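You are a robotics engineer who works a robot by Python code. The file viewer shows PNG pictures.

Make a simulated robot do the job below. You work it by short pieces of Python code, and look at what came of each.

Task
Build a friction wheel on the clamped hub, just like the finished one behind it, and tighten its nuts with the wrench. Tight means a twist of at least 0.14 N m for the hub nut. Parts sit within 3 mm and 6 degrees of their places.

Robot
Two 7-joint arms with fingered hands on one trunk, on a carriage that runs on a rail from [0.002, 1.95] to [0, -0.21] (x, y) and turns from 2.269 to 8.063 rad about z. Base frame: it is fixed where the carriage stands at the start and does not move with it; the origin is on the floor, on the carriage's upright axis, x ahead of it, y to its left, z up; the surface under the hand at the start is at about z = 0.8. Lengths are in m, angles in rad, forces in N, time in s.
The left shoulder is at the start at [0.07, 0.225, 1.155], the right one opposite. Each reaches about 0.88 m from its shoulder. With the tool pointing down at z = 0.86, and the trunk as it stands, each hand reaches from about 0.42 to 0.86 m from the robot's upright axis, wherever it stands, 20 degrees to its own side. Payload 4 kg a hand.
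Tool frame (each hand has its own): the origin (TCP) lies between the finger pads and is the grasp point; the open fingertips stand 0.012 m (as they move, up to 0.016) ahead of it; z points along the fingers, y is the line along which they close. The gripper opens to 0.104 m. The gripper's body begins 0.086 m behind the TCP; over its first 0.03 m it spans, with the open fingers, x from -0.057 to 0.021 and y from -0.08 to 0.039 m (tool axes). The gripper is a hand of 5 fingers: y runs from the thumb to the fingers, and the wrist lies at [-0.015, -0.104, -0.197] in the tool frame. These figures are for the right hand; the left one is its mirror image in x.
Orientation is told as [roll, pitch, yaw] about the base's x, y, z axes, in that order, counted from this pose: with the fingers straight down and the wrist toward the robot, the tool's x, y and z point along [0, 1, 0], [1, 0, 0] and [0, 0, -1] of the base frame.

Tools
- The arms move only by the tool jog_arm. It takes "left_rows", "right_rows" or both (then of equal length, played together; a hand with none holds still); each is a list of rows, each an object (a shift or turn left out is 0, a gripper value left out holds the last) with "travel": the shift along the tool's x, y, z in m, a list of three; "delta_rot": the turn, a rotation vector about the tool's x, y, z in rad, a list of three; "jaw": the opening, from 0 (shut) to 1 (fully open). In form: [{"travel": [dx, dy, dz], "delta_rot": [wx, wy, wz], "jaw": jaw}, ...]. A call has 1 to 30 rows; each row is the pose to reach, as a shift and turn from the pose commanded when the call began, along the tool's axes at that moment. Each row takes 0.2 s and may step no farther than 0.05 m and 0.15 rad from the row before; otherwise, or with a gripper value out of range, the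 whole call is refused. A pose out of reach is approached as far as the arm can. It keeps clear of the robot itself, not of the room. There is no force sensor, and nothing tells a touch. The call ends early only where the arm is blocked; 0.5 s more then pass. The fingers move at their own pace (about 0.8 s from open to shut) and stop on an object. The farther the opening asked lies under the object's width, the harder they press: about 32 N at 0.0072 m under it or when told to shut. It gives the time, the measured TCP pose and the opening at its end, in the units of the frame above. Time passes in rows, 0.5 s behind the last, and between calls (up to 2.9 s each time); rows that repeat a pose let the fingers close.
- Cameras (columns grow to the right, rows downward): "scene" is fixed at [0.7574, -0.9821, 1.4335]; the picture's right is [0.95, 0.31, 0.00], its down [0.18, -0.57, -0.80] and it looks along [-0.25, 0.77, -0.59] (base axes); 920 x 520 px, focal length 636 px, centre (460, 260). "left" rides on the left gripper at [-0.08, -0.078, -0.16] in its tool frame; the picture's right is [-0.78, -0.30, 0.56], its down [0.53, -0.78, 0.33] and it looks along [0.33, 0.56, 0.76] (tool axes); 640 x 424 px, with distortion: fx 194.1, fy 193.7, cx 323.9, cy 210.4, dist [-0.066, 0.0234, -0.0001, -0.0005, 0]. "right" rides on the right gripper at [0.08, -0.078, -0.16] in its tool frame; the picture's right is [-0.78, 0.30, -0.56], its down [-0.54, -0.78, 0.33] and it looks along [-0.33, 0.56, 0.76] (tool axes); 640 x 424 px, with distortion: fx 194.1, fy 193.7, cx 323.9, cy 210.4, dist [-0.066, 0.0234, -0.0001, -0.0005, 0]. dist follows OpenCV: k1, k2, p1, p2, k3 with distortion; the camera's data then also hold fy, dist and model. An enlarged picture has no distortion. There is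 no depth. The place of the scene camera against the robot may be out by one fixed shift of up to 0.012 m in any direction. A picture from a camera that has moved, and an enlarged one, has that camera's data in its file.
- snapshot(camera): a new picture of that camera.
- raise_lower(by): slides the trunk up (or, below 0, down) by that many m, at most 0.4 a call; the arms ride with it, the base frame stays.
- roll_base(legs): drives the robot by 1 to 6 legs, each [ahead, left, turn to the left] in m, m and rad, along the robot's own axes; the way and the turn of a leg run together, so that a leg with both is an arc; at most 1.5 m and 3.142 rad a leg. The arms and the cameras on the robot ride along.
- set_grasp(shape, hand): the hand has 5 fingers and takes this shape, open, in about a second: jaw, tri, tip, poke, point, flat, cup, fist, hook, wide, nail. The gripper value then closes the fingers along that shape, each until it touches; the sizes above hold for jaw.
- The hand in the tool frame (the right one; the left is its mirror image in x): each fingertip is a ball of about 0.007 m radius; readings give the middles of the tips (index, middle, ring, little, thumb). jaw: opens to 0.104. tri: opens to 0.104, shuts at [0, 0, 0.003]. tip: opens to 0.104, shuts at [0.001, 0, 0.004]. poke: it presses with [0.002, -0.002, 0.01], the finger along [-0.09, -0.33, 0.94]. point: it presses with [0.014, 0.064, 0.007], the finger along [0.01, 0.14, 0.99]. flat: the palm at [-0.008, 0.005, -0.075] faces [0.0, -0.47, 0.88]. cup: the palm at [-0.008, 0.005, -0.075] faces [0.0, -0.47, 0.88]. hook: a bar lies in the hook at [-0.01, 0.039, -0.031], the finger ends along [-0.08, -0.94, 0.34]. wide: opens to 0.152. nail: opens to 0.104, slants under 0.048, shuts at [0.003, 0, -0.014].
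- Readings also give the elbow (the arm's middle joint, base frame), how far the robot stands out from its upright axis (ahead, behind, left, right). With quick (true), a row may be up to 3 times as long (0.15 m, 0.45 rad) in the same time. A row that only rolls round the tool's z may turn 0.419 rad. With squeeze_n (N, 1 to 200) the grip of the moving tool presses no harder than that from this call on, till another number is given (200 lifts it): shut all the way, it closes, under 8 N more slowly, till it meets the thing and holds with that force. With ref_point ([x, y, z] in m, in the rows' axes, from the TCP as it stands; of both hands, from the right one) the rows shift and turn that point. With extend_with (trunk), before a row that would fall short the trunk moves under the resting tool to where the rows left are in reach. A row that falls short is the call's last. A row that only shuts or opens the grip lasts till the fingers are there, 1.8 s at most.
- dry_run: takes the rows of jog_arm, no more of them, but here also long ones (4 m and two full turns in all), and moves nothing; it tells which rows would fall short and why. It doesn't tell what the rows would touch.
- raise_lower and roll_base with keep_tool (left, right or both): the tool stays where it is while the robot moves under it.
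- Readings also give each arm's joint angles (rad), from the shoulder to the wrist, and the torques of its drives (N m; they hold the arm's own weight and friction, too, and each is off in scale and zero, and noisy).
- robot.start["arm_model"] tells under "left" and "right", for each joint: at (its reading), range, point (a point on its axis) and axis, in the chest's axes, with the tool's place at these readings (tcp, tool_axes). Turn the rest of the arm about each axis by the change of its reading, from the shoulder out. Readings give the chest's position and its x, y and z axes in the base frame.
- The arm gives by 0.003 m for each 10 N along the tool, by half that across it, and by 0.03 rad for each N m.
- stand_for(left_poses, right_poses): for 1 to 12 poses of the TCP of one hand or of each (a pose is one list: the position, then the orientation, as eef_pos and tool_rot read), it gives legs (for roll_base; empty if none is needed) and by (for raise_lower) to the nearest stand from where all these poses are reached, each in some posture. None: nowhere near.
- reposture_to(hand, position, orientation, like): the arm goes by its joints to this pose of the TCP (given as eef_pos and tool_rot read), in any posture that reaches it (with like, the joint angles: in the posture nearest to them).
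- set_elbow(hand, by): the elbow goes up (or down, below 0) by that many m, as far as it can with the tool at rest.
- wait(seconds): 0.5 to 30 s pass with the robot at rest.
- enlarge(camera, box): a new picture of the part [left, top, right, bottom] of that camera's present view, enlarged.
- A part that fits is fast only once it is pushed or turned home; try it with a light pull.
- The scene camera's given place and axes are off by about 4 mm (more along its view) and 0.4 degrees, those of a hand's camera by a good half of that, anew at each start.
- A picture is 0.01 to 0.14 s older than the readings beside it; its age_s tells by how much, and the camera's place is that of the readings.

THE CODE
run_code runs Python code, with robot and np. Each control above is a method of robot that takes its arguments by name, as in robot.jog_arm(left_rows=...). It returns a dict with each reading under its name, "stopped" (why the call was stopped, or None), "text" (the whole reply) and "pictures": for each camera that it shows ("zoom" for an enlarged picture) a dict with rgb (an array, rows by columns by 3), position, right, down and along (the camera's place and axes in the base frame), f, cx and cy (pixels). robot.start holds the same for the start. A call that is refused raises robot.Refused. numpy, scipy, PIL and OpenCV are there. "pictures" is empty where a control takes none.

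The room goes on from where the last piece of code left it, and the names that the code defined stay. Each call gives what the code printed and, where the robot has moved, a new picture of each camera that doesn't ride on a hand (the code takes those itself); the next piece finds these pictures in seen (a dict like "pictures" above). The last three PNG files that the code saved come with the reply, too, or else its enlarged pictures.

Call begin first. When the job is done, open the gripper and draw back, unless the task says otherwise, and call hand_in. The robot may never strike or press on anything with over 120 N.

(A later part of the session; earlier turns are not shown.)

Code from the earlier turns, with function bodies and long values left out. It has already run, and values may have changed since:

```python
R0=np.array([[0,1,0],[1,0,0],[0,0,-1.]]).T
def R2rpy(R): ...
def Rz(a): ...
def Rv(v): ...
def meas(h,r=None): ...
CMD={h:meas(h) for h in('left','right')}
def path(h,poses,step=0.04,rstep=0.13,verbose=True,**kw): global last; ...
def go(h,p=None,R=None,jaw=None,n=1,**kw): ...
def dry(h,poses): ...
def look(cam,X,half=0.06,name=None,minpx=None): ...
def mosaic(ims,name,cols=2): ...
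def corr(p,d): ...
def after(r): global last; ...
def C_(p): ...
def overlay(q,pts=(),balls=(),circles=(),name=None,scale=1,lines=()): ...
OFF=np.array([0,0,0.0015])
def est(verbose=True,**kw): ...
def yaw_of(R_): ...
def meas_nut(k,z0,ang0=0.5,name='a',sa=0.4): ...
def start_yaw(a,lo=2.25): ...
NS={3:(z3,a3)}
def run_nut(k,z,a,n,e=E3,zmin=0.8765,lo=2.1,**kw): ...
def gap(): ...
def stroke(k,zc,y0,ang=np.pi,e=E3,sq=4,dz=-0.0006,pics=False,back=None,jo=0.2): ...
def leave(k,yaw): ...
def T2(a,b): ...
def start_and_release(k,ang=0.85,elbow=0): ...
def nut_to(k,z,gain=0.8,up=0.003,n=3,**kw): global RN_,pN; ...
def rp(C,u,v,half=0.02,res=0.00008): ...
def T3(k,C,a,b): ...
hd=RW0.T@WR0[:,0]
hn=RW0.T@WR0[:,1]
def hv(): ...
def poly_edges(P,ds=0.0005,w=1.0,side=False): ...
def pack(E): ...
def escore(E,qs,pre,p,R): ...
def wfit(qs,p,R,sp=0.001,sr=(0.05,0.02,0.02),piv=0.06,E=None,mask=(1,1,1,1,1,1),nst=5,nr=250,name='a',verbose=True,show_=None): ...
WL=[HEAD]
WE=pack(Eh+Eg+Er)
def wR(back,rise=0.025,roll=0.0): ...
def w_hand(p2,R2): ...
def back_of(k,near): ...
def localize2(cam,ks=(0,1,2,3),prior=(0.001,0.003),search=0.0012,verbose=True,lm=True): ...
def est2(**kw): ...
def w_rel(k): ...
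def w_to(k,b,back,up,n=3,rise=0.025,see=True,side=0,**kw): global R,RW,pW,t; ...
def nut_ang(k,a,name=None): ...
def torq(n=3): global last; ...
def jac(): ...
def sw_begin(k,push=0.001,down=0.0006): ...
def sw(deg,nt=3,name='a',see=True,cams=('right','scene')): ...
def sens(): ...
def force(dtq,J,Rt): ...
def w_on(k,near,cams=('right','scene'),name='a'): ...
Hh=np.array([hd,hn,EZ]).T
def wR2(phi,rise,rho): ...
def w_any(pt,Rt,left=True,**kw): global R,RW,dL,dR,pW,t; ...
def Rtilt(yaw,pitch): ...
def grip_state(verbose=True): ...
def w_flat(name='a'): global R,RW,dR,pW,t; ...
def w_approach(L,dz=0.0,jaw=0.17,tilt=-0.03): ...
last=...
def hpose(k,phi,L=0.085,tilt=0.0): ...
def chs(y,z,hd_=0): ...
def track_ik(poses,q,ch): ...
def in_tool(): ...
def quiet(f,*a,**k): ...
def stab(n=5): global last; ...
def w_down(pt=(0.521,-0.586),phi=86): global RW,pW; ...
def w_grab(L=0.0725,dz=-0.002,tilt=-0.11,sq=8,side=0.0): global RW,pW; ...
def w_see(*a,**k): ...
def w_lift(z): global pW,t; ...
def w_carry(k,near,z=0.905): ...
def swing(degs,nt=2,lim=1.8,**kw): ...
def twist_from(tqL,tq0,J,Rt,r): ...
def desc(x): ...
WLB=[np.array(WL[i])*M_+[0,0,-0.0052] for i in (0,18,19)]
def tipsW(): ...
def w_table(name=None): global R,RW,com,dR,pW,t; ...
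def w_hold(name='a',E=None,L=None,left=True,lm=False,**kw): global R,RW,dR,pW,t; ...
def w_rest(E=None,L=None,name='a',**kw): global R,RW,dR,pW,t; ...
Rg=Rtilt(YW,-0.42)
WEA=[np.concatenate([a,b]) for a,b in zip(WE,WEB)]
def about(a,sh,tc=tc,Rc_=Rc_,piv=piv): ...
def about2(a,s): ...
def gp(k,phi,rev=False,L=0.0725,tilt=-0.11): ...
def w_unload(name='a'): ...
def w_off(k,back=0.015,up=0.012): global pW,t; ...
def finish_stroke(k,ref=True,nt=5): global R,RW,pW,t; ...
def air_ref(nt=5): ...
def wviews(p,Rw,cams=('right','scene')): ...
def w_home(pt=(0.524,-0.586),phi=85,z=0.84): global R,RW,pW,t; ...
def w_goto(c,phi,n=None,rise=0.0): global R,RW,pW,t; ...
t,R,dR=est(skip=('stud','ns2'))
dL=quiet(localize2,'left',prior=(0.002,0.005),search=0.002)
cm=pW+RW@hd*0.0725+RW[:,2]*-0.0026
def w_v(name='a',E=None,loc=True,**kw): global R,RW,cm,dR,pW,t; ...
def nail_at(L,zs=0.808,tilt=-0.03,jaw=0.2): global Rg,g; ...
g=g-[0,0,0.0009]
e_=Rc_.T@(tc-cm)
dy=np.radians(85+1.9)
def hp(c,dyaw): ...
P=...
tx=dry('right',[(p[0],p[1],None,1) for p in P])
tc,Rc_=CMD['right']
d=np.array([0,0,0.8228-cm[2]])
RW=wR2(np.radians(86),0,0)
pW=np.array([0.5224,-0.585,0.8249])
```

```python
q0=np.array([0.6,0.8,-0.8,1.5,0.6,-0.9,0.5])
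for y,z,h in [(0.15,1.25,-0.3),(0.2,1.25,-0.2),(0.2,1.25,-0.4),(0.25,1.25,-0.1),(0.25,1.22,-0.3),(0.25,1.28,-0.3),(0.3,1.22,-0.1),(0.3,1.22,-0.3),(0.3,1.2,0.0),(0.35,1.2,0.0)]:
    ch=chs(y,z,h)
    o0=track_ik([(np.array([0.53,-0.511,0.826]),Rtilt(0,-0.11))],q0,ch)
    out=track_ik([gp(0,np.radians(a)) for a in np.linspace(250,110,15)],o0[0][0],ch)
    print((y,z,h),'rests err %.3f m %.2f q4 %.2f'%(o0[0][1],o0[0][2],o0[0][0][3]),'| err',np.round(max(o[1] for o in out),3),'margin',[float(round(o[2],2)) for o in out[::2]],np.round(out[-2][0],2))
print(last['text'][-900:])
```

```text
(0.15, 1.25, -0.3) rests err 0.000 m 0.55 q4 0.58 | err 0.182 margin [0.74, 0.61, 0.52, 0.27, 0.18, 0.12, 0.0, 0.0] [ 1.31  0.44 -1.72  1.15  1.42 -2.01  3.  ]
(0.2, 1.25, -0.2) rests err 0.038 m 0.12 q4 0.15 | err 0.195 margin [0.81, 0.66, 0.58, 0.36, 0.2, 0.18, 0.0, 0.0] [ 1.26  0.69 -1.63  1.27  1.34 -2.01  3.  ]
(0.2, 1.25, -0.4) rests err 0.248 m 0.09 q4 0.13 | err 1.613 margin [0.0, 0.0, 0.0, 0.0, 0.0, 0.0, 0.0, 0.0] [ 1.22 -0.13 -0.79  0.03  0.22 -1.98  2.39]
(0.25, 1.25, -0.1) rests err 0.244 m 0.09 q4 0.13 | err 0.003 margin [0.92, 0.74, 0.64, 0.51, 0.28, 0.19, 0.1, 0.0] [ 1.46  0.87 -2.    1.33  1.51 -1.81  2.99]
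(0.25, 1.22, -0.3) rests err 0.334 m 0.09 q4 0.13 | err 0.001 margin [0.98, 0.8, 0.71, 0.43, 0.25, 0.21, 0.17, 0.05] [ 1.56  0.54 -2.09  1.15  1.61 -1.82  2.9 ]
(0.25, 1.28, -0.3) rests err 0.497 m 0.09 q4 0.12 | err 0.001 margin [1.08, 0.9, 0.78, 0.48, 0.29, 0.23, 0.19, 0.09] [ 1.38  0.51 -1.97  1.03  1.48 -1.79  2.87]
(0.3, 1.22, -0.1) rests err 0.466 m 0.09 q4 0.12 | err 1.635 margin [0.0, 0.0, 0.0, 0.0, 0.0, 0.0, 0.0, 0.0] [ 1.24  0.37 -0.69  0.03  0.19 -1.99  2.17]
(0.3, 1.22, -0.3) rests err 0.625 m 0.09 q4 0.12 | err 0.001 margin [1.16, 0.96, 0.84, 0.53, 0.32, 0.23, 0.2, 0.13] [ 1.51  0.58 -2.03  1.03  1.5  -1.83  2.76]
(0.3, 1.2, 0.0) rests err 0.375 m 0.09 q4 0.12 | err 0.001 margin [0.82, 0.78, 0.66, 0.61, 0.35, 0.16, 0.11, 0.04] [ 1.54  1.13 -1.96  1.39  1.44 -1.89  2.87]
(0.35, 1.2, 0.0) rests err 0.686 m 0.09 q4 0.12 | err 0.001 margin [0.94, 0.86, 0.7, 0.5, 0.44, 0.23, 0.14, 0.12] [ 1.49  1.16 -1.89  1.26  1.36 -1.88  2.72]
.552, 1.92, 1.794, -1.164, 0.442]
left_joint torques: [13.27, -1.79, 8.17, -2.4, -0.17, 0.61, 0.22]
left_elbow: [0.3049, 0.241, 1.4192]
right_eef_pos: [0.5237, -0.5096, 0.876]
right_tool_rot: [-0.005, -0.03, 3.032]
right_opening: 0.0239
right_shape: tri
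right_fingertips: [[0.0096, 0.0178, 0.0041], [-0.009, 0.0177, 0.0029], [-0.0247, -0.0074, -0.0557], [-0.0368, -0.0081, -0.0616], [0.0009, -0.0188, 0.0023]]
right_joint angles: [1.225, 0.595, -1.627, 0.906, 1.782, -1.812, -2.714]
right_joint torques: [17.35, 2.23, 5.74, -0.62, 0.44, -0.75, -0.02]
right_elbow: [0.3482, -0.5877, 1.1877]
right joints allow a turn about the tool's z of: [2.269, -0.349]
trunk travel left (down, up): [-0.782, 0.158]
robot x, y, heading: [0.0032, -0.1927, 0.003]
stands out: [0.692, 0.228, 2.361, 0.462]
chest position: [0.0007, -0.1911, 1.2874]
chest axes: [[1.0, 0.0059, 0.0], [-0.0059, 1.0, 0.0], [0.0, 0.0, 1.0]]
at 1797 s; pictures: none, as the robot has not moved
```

```python
def gz(): 
    W=grip_state(False);Rw=R.T@RW
    print('   t %.0f grip z %.1f yaw %.1f pitch %.1f roll %.1f tips'%(last['time'],(R.T@(pW+RW@hd*0.0725-t))[2]*1000,np.degrees((Rw@hd)[1]),np.degrees(-(Rw@hd)[2]),np.degrees(-(Rw@hn)[2])),np.round(W*1000,1).tolist())
w_grab(L=0.0705,dz=-0.0028);gz();TG=last['time']
w_lift(0.838);quiet(w_flat);gz()
```

```text
tips in wrench frame (L, side, above mid) mm [[63.0, 18.2, -1.5], [79.3, 18.5, -1.7], [70.3, -18.6, -3.8]]
   tips in wrench frame (L, side, above mid) mm [[61.6, 14.2, -1.4], [78.8, 14.7, -1.7], [69.8, -9.3, -5.1]]
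   t 1801 grip z -3.3 yaw -0.2 pitch 1.4 roll -13.0 tips [[61.6, 14.2, -1.4], [78.8, 14.7, -1.7], [69.8, -9.3, -5.1]]
   t 1802 grip z -0.9 yaw 2.3 pitch 1.0 roll -17.5 tips [[63.4, 6.7, 1.1], [81.6, 5.5, 1.0], [71.0, -7.5, -1.4]]
at 1802 s; pictures: scene, a.png
```

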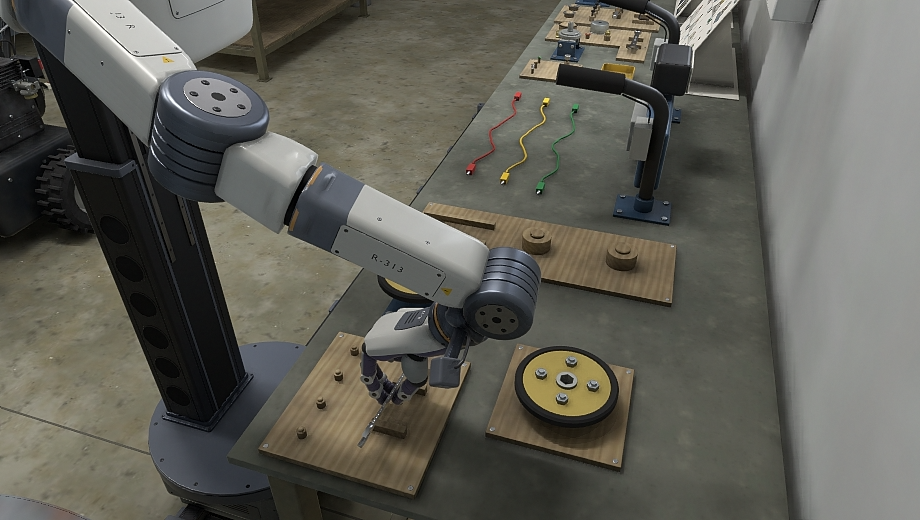

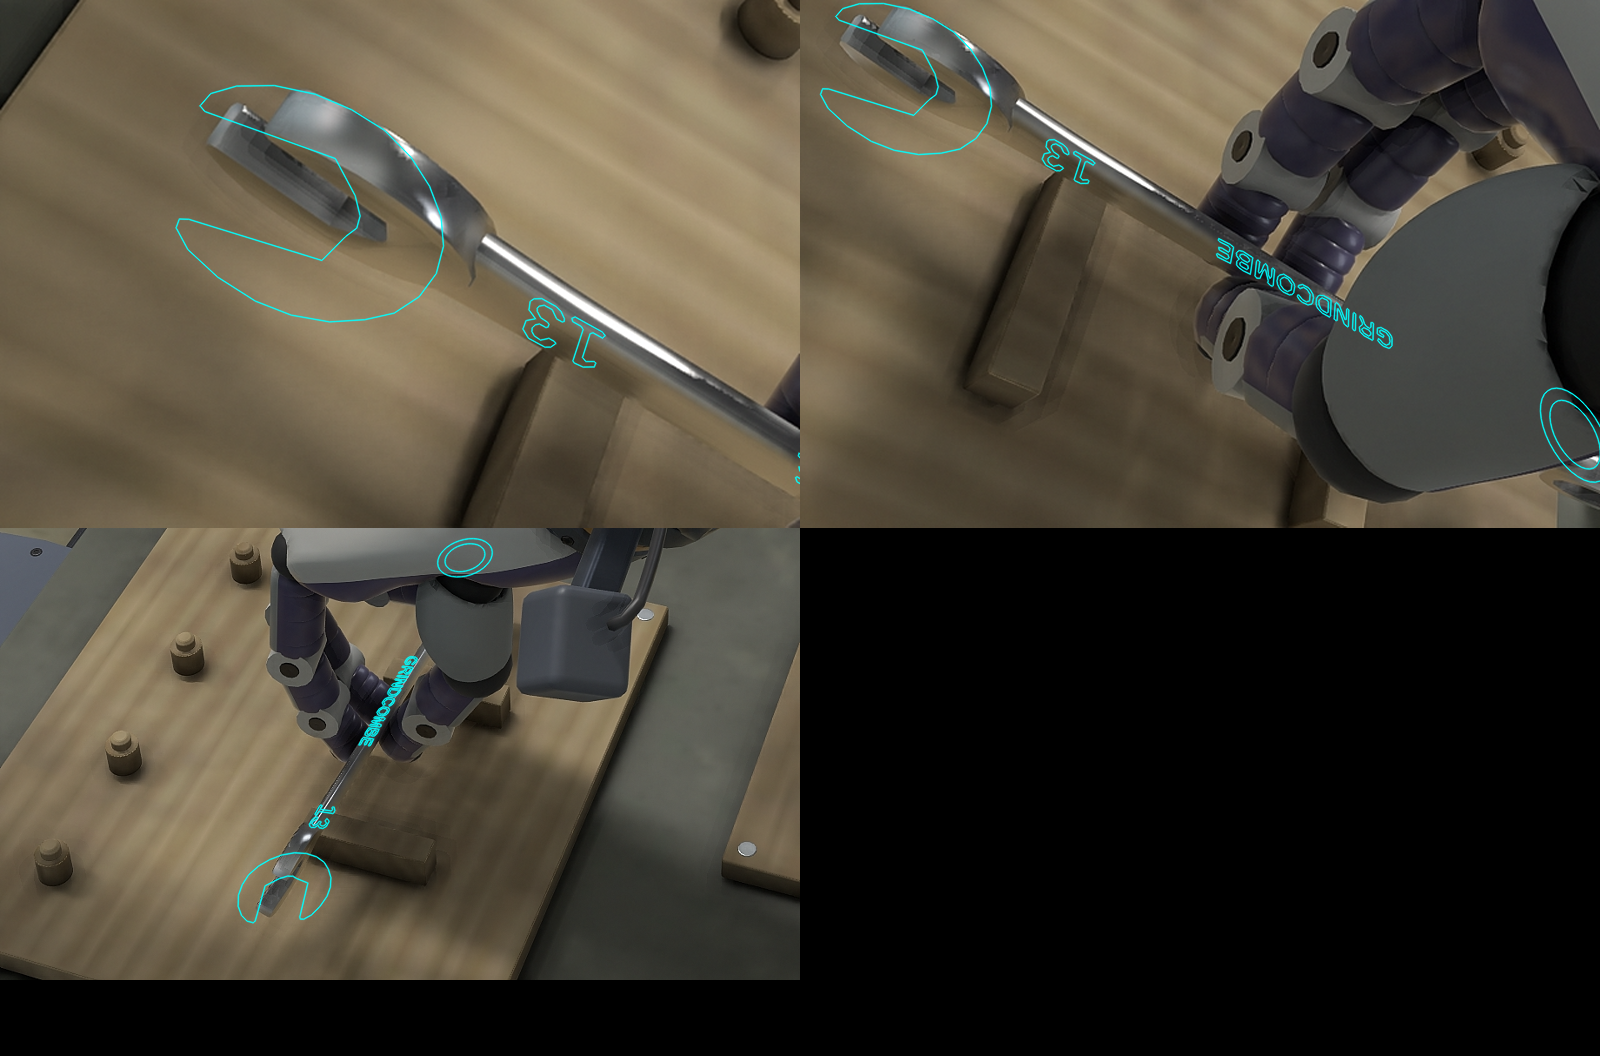

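```python
def w_v(name='a',E=None,loc=True,**kw):
    global t,R,dR,pW,RW,cm
    if loc: t,R,dR=quiet(est,skip=('stud','ns2'))
    hw=RW@hd;c=pW+hw*0.075
    qs=[C_(look('scene',c,0.07)),corr(look('right',pW+hw*0.035,0.05),dR),corr(look('left',c,0.08),dL)]
    a=dict(sp=0.001,sr=(0.1,0.02,0.03),piv=0.0725,nr=2000,nst=8);a.update(kw)
    pW,RW=wfit(qs,pW,RW,E=E or WE,name=None,verbose=False,**a)
    T=tipsW();cm=pW+RW@hd*0.0725+RW[:,2]*-0.0026;hw=RW@hd
    print('t %.0f jaw'%last['time'],np.round(pW,4),'com',np.round(cm,4),'phi %.1f rise %.1f rho %.1f'%(np.degrees(np.arctan2(hw[1],hw[0])),np.degrees(np.arcsin(hw[2])),np.degrees(np.arctan2((RW@hn)[2],RW[2,2]))),'tips',np.round((T[[0,1,4]]-cm)@RW@Hh*1000,1).tolist())
    if name: mosaic([overlay(q,balls=[(x,0.007) for x in T[[0,1,4]]],lines=[pW+l@RW.T for l in (WLB if (q['position']-cm)@RW[:,2]<0 else WL)]) for q in qs],name)
tc,Rc_=CMD['right'];path('right',[(tc+[0,0,0.015],Rc_,None,3)])
t,R,dR=quiet(est,skip=('stud','ns2'));T=tipsW();c0=(T[:2].mean(0)+T[4])/2+[0,0,0.002]
RW=wR2(np.radians(86),0,np.radians(-85));pW=c0-RW@hd*0.0705+RW[:,2]*0.0026
w_v(E=WEA,sr=(0.2,0.06,0.04),sp=0.0015,nr=3000,loc=False)
```

```text
right t 1802.7 p [ 0.5285 -0.5141  0.8514] rpy [ 0.004 -0.112  3.081] open 0.007 err mm [ 0.6 -0.2 -2.1] er [-0.004  0.002  0.001] q [1.182, 0.443, -1.628, 0.613, 1.723, -1.892, -2.899] 
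t 1803 jaw [ 0.5203 -0.5851  0.8582] com [ 0.5288 -0.513   0.8582] phi 85.3 rise 0.6 rho -71.6 tips [[-12.3, 12.0, 6.2], [6.0, 11.8, 6.2], [-3.8, 7.2, -6.9]]
at 1803 s; pictures: scene, a.png
```

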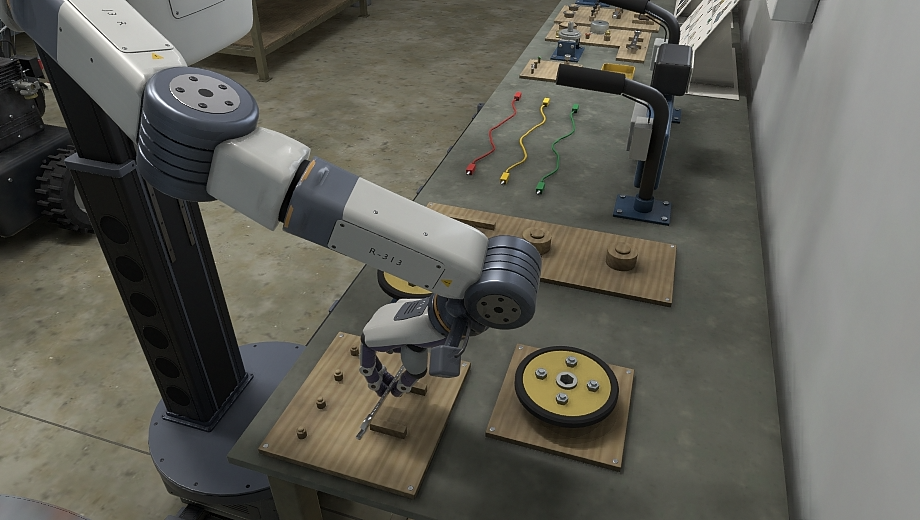

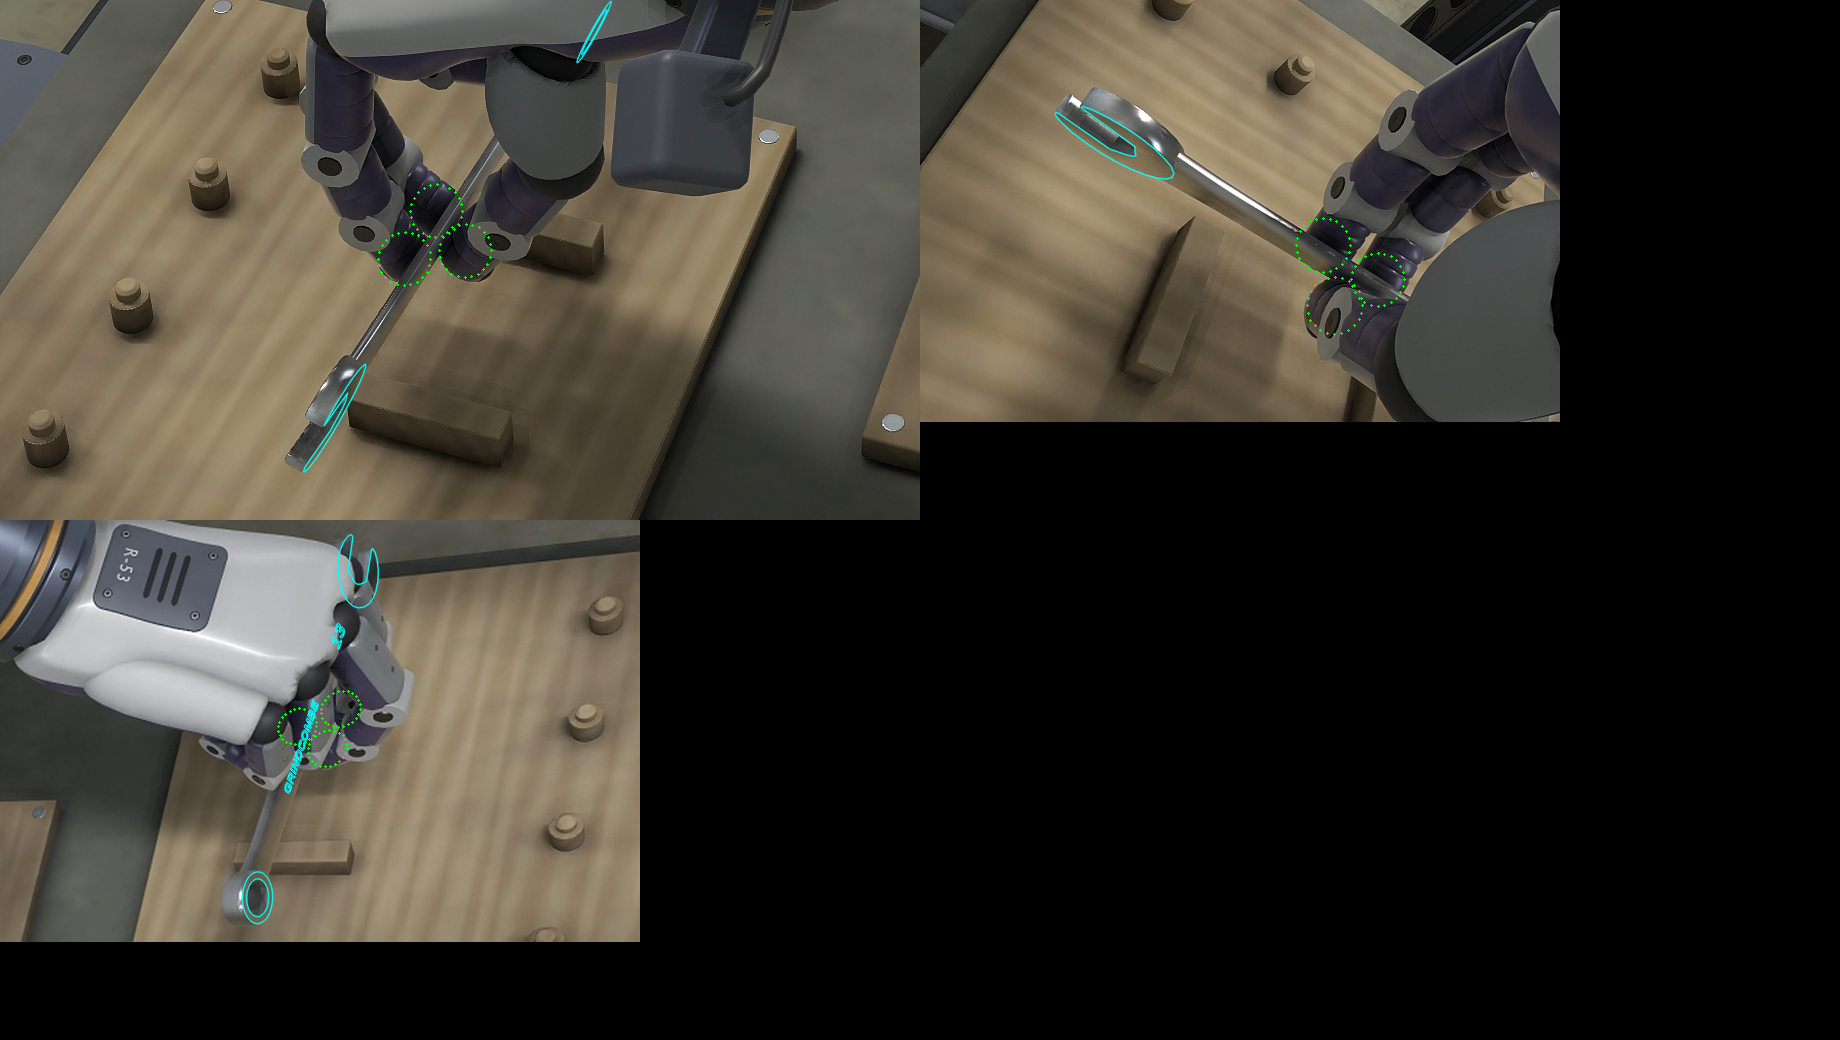

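```python
tc,Rc_=CMD['right'];e_=Rc_.T@(tc-cm);y0=R2rpy(Rc_)[2];Rw_t=Rc_.T@RW;pw_t=Rc_.T@(pW-cm)
def hp(c,yaw,pit):
    Rg=Rtilt(yaw,pit);return np.array(c)+Rg@e_,Rg
c1=[0.531,-0.511,0.866]
P=[(*hp(c1,2.3,-0.11),None,9),(*hp(c1,1.2,-0.11),None,12),(*hp(c1,0.02,-0.11),None,12),(*hp([0.533,-0.511,0.845],0.02,-0.42),None,6)]
tx=dry('right',[(p[0],p[1],None,1) for p in P]);print(tx[:200])
if 'short' not in tx:
    path('right',P);Rg=P[-1][1];RW=Rg@Rw_t;pW=np.array([0.533,-0.511,0.845])+Rg@pw_t;w_v(E=WEA,sr=(0.15,0.06,0.04),sp=0.0015,nr=3000);print(last['right_elbow'])
```

```text
every row is in reach
right fingertips at the last pose, as now bent (base frame): [[0.544, -0.501, 0.841], [0.544, -0.519, 0.841], [0.506, -0.535, 0.899], [0.503, -0.547, 0.903], [0.531, -0.509, 0.83
right t 1811.3 p [ 0.5355 -0.5109  0.8403] rpy [-0.002 -0.42   0.019] open 0.005 err mm [ 0.4 -0.9 -0.5] er [-0.002 -0.    -0.002] q [0.374, 1.094, -1.093, 1.815, -0.424, -0.654, 1.684] 
t 1811 jaw [ 0.5379 -0.44    0.8454] com [ 0.5314 -0.5122  0.8451] phi -93.5 rise 0.9 rho -55.5 tips [[-10.7, 11.1, 6.4], [5.2, 12.6, 5.9], [-3.2, 8.1, -7.1]]
[0.1406, -0.71, 1.1315]
at 1811 s; pictures: scene, a.png
```

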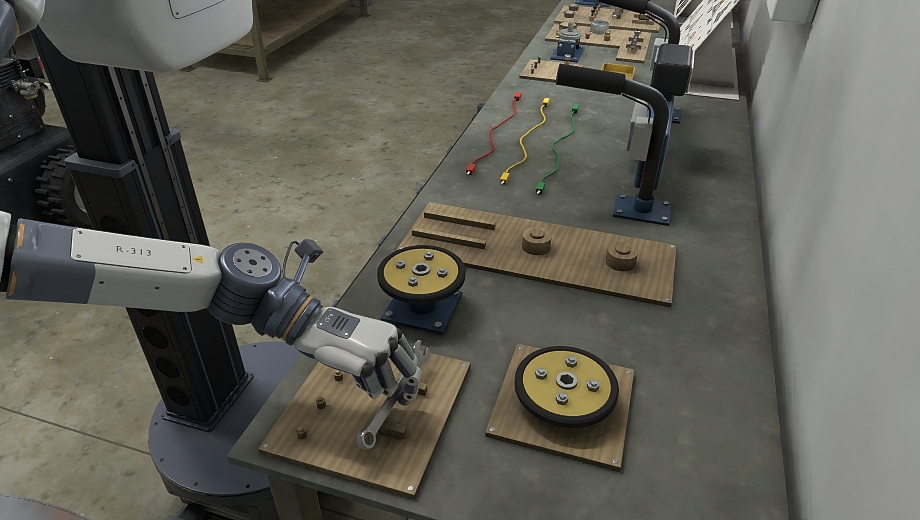

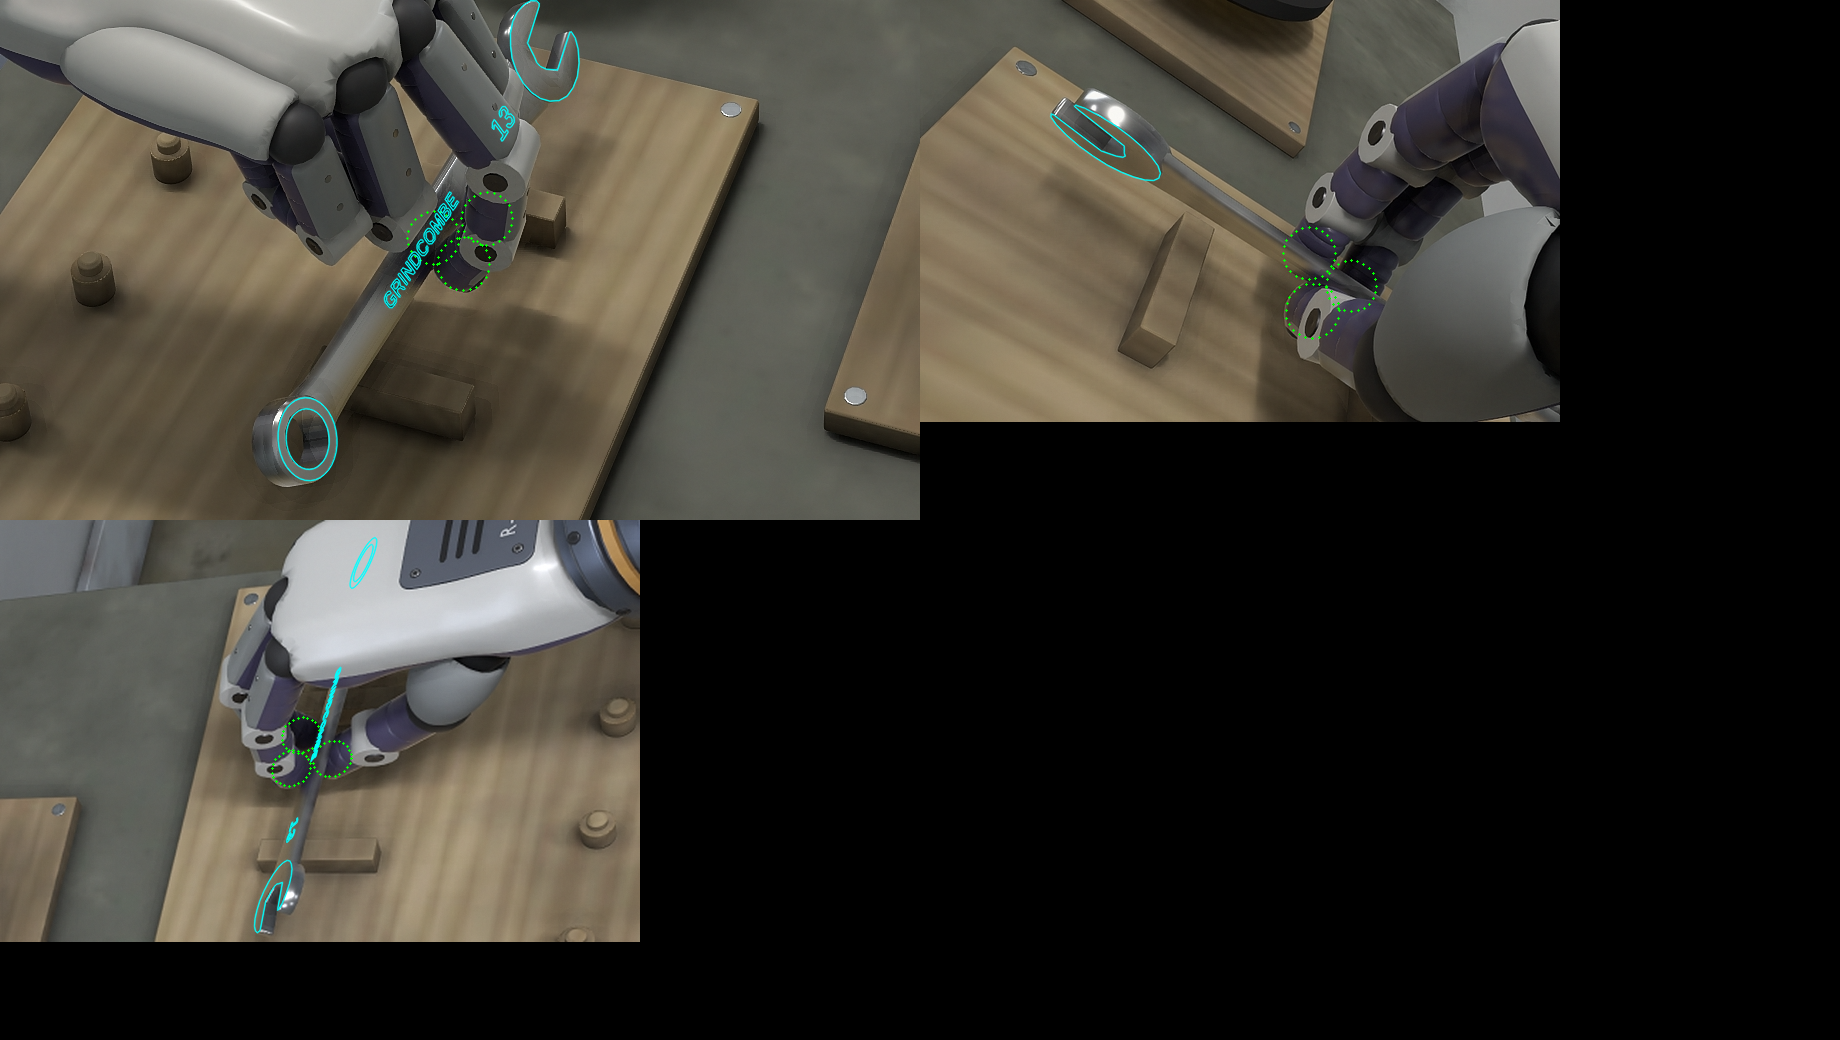

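```python
tc,Rc_=CMD['right'];piv=cm+OFF;ax=Rc_[:,0].copy();ax[2]=0;ax/=np.linalg.norm(ax);sh=np.array([-0.003,0,0.8268-cm[2]])
def about2(a,s):
    D=Rv(ax*a);return piv+D@(tc-piv)+s,D@Rc_
print(R2rpy(about2(0.42,sh)[1]))
P=[(*about2(0,sh),None,5),(*about2(0.05,sh+[-0.001,0,0]),0.07,2),(*about2(0.13,sh+[-0.002,0,0]),0.11,2),(*about2(0.23,sh+[-0.003,0,0]),0.16,2),(*about2(0.33,sh+[-0.003,0,0]),0.22,2),(*about2(0.42,sh+[-0.003,0,0]),0.28,2)]
path('right',P)
RW=wR2(np.radians(-92),0,0);pW=np.array([0.53,-0.44,0.8249]);w_v(sr=(0.1,0.02,0.04),sp=0.003)
```

```text
[0.   0.   0.02]
right t 1814.7 p [ 0.5276 -0.5091  0.8227] rpy [-0.004  0.002  0.023] open 0.0337 err mm [1.1 0.9 1.2] er [-0.004  0.002  0.003] q [0.757, 1.077, -1.36, 1.738, 0.461, -0.73, 1.1] 
t 1815 jaw [ 0.5266 -0.4397  0.8246] com [ 0.5249 -0.5122  0.8225] phi -91.4 rise 0.4 rho 1.1 tips [[-12.7, 21.9, -6.9], [5.6, 23.5, -8.3], [0.6, -29.0, -5.5]]
at 1815 s; pictures: scene, a.png
```

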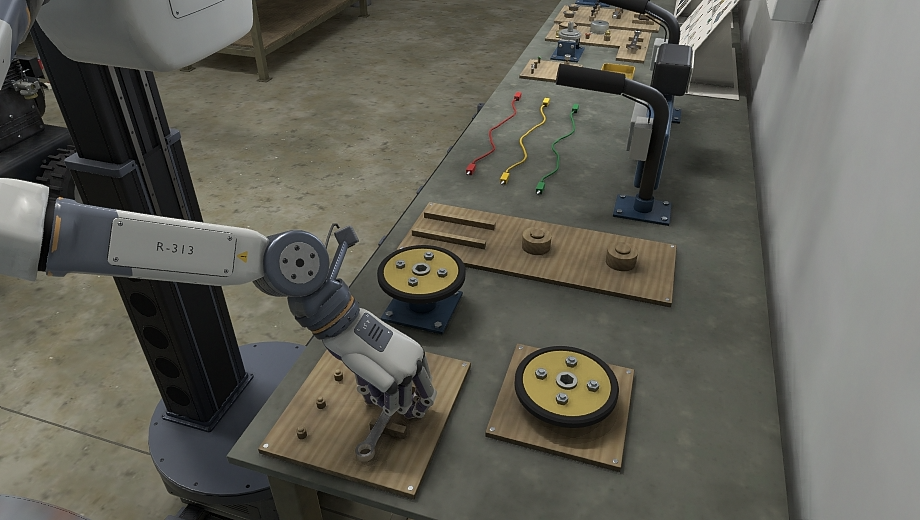

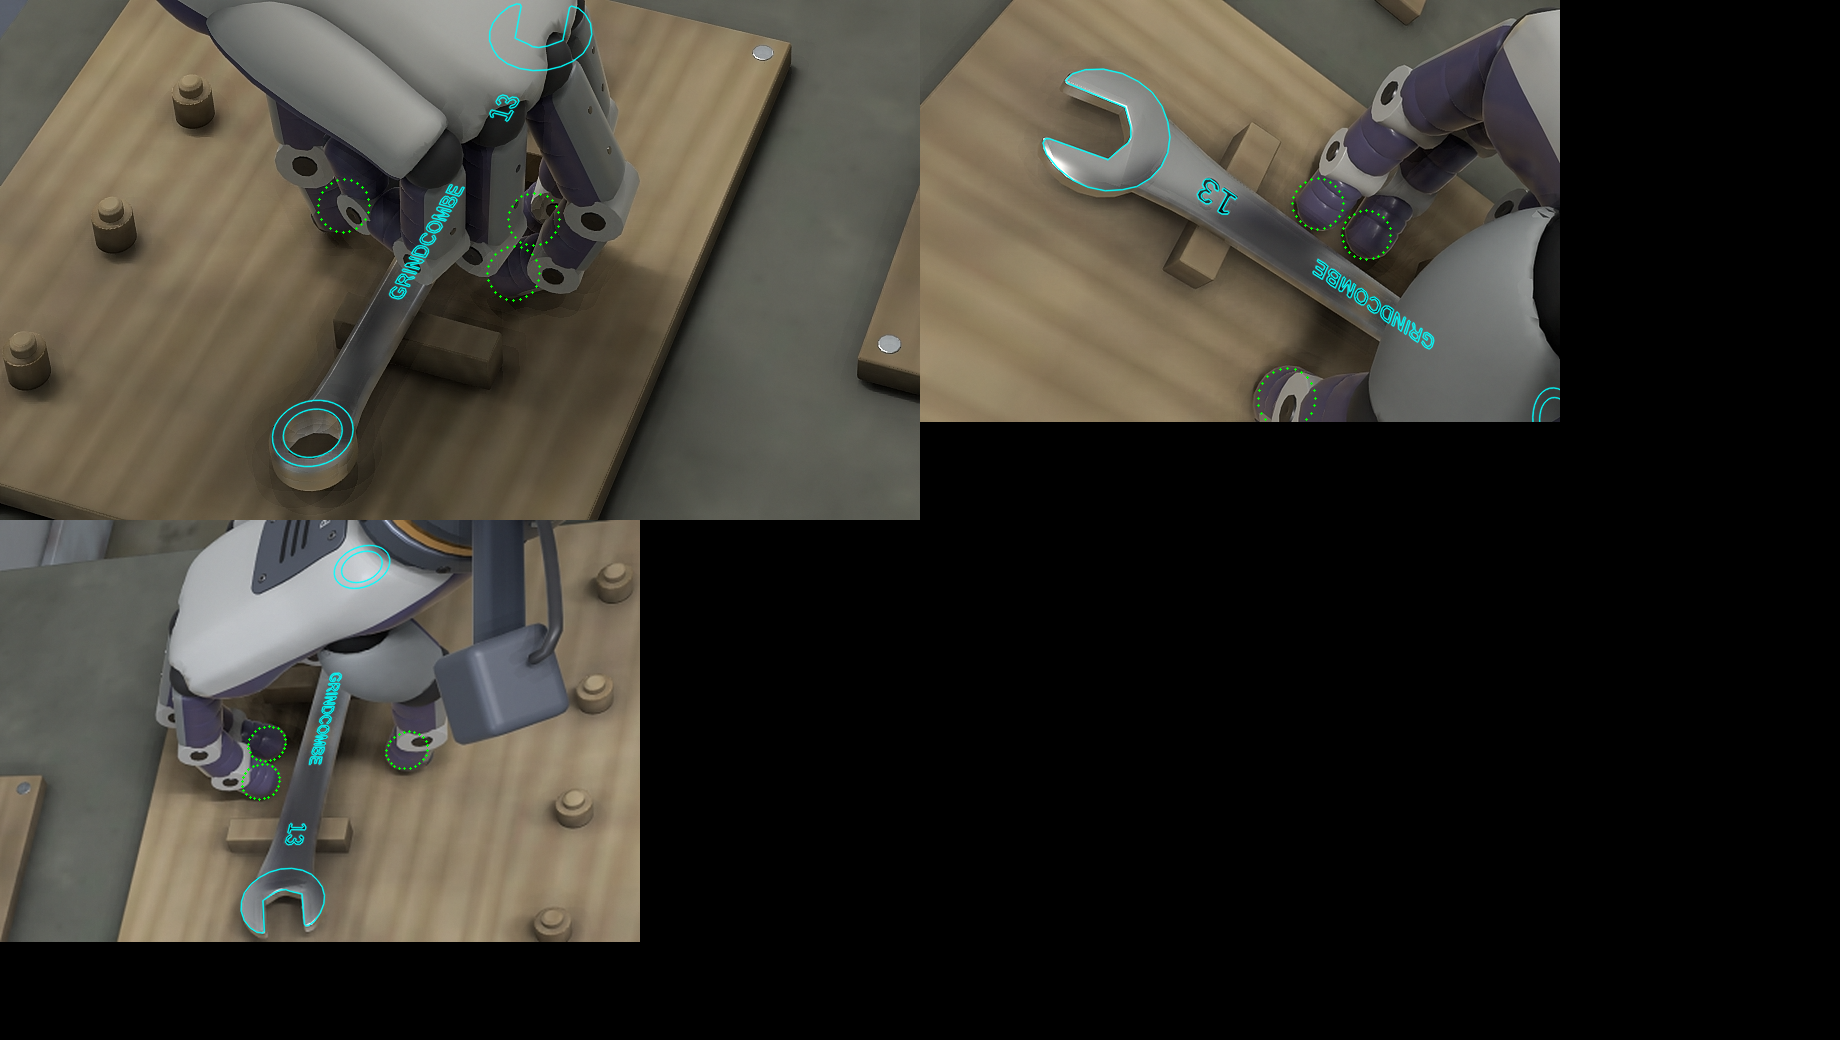

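```python
tc,Rc_=CMD['right'];path('right',[(tc+[0,0,0.06],Rc_,None,5),(np.array([0.47,-0.48,1.02]),Rz(0)@R0,0.22,8)])
W_REST=(pW.copy(),RW.copy())
r=robot.roll_base(legs=[[0,0.362,0],[0,0,-0.25]]);after(r);print(r['stopped'],r['robot x, y, heading'],r['chest position'])
r=robot.raise_lower(by=-0.045);after(r);print(r['chest position'],meas('right')[0],meas('left')[0],last['right_elbow'])
```

```text
right t 1817.9 p [ 0.4699 -0.4793  1.0197] rpy [-0.003 -0.003  0.004] open 0.0208 err mm [-0.1  0.7 -0.3] er [-0.003 -0.003  0.004] q [0.972, 1.325, -1.173, 2.279, 0.785, -1.162, 1.065] 
None [-0.0008, 0.1757, -0.254] [0.0005, 0.175, 1.2876]
[0.0005, 0.1771, 1.2452] [ 0.3832 -0.2209  0.9748] [0.4716 0.1055 1.2466] [0.0196, -0.3937, 1.1914]
at 1823 s; pictures: scene
```

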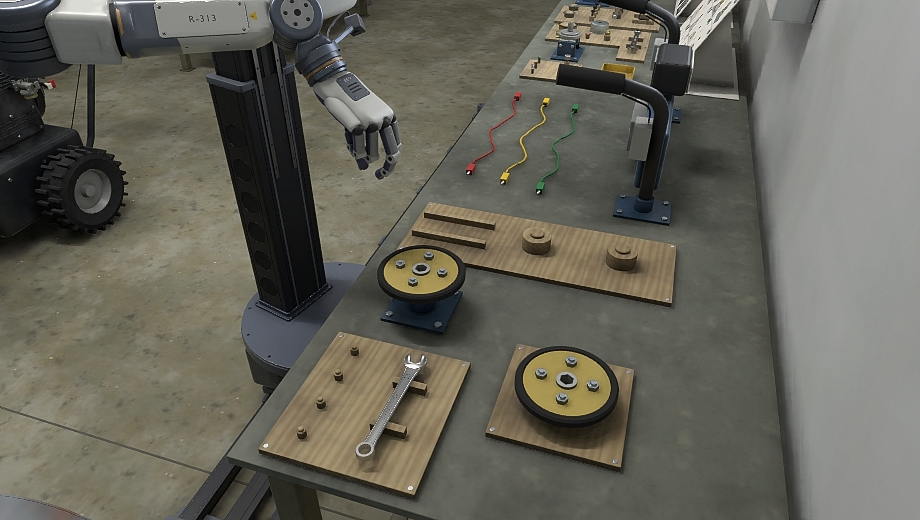

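```python
for k in range(4):
    z,a=quiet(meas_nut,k,0.875,NS[k][1],name=None,sa=0.1);print(k,round(z,4),round(np.degrees(a),1),'was',round(np.degrees(NS[k][1]),1));NS[k]=(z,a)
gr=np.array([0.525,-0.5102,0.8262]);Rr=Rtilt(-0.025,-0.11)
print(dry('right',[(gr+[0,0,0.1],Rr,None,1),(gr,Rr,None,1)])[:250])
path('right',[(np.array([0.44,-0.40,0.96]),Rr,None,8),(gr+[0,0,0.08],Rr,None,8),(gr+[0,0,0.035],Rr,None,4)])
pW,RW=W_REST;w_flat()
for lo in (150,135,120):
    P=[(gr+[0,0,0.08],Rr,None,1)]+[(*gp(0,np.radians(a)),None,1) for a in np.linspace(226,lo,6)]
    print(lo,dry('right',P).split('\n')[0][:250])
```

```text
0 0.8752 30.5 was 30.3
1 0.8748 48.0 was 47.6
2 0.8749 38.6 was 39.0
3 0.8749 16.1 was 16.5
every row is in reach
right fingertips at the last pose, as now bent (base frame): [[0.544, -0.502, 0.824], [0.543, -0.52, 0.824], [0.512, -0.535, 0.88], [0.51, -0.547, 0.887], [0.507, -0.51, 0.821]]
right t 1827.1 p [ 0.5254 -0.5105  0.8609] rpy [-0.003 -0.112 -0.022] open 0.0208 err mm [ 0.4 -0.3 -0.3] er [-0.003 -0.002  0.003] q [0.972, 0.883, -1.004, 0.679, 1.799, -0.717, -0.792] 
right loc ns0:0.3 ns1:0.4 ns3:1.5 fs0:0.8 fs3:0.2 d [-0.2  1.4 -0.4  3.9  3.8  1.6]
  true-cmd mm [-0.4 -1.4 -0.3] rot [-0.001 -0.006  0.002]  true-read [-0.8 -1.1 -0. ]
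wrench [ 0.5263 -0.4397  0.8248] jaw back -76.7 handle rise 0.3 roll 1.1 score 3.66
   tips in wrench frame (L, side, above mid) mm [[63.1, 18.8, 34.2], [82.0, 18.4, 34.9], [72.2, -18.0, 32.8]]
150 every row is in reach
135 every row is in reach
120 right hand would fall short: row 7 (row 7: joint 6, 7 at its end (1 is at the shoulder); short by 0.009 m and 0.122 rad; another posture of the arm reaches the last pose; with extend_with the robot looks for a place from which the rows are in reach)
at 1827 s; pictures: scene, a.png
```

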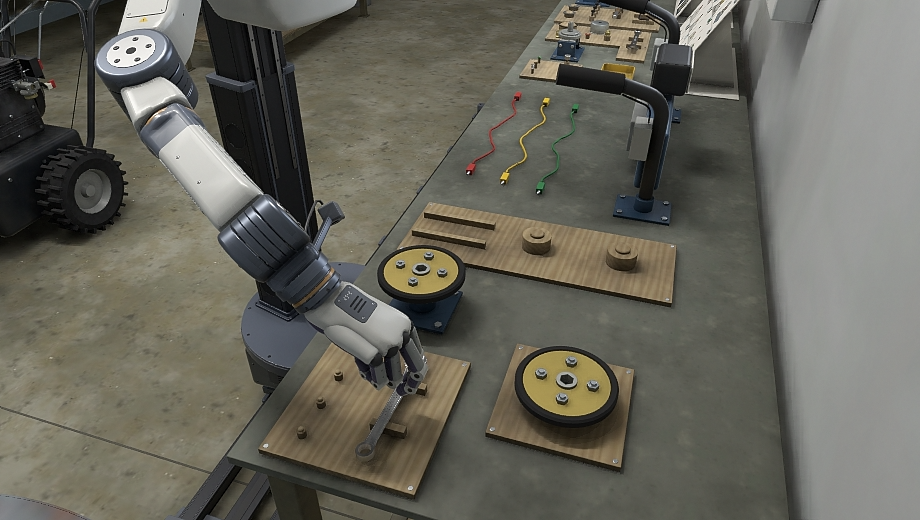

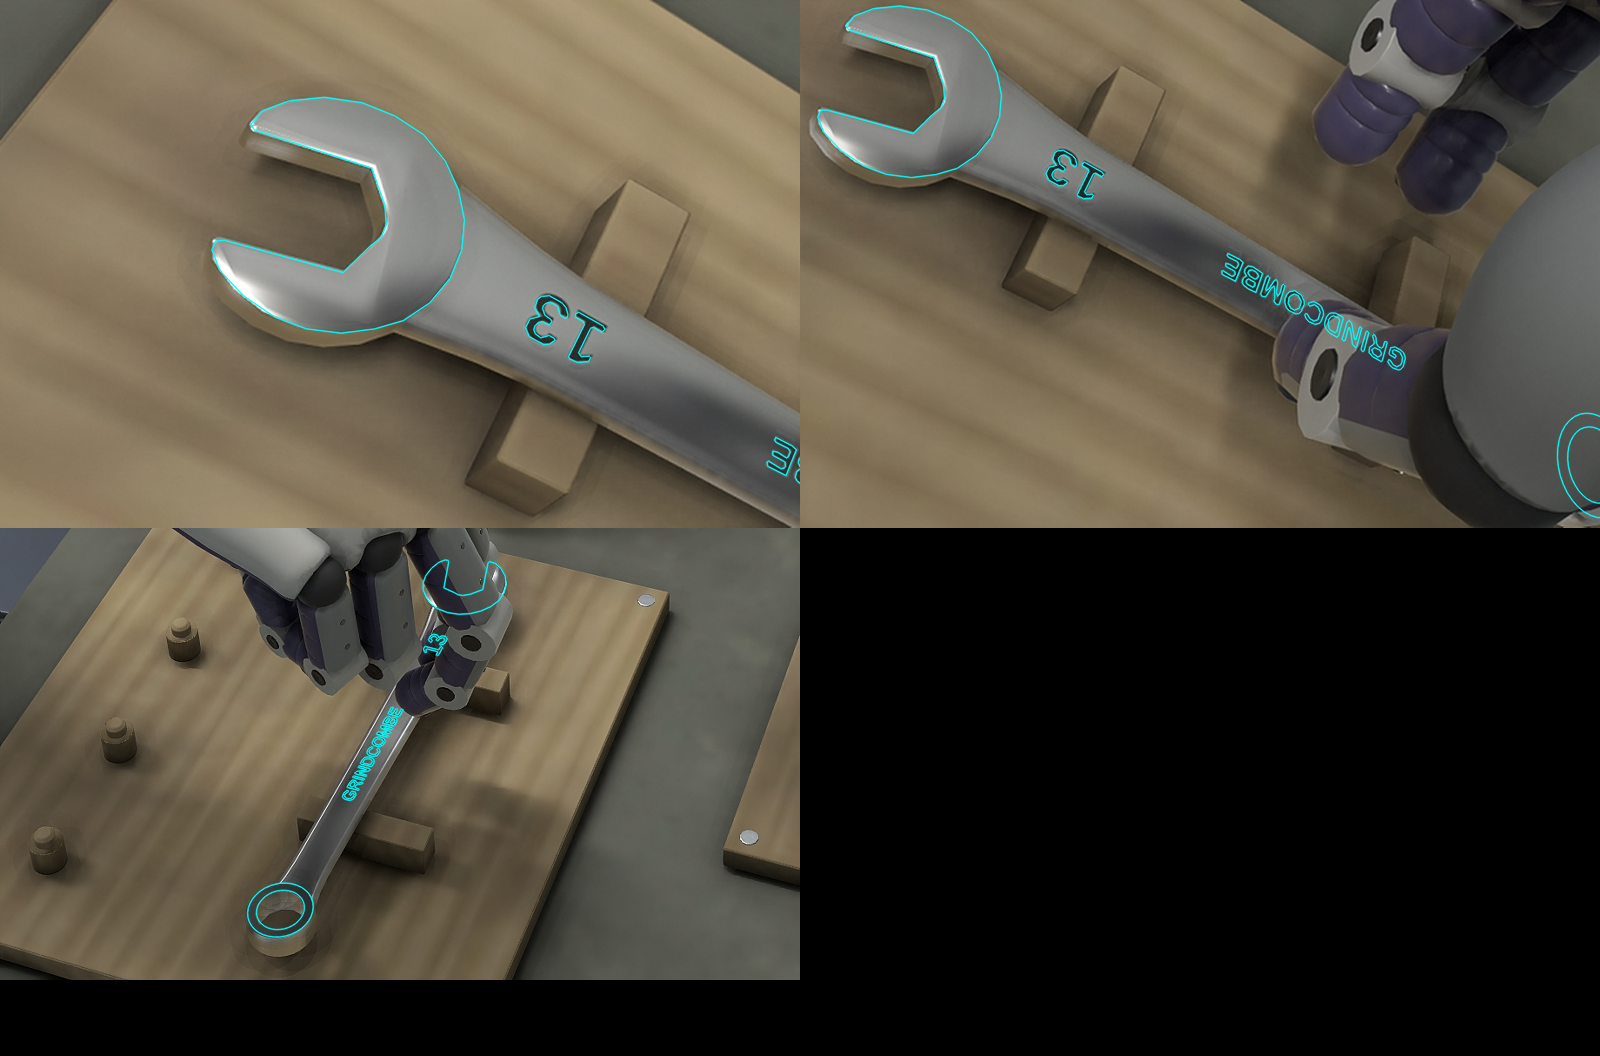

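```python
w_grab(L=0.0715);gz();TG=last['time']
w_lift(0.836);quiet(w_flat);gz()
```

```text
tips in wrench frame (L, side, above mid) mm [[60.9, 19.9, -0.6], [79.8, 19.5, 0.1], [70.1, -16.9, -1.9]]
   tips in wrench frame (L, side, above mid) mm [[62.6, 18.3, -1.7], [81.5, 17.8, -0.9], [71.7, -18.5, -2.9]]
   tips in wrench frame (L, side, above mid) mm [[66.5, 0.2, -1.1], [83.0, 2.7, 0.3], [74.1, -5.9, 1.3]]
   t 1832 grip z -1.3 yaw 2.7 pitch -1.6 roll -4.3 tips [[66.5, 0.2, -1.1], [83.0, 2.7, 0.3], [74.1, -5.9, 1.3]]
   t 1833 grip z -2.0 yaw 3.1 pitch -1.4 roll 0.5 tips [[69.2, 1.5, -3.2], [86.3, 2.8, -1.7], [76.9, -6.6, -1.3]]
at 1833 s; pictures: scene, a.png
```

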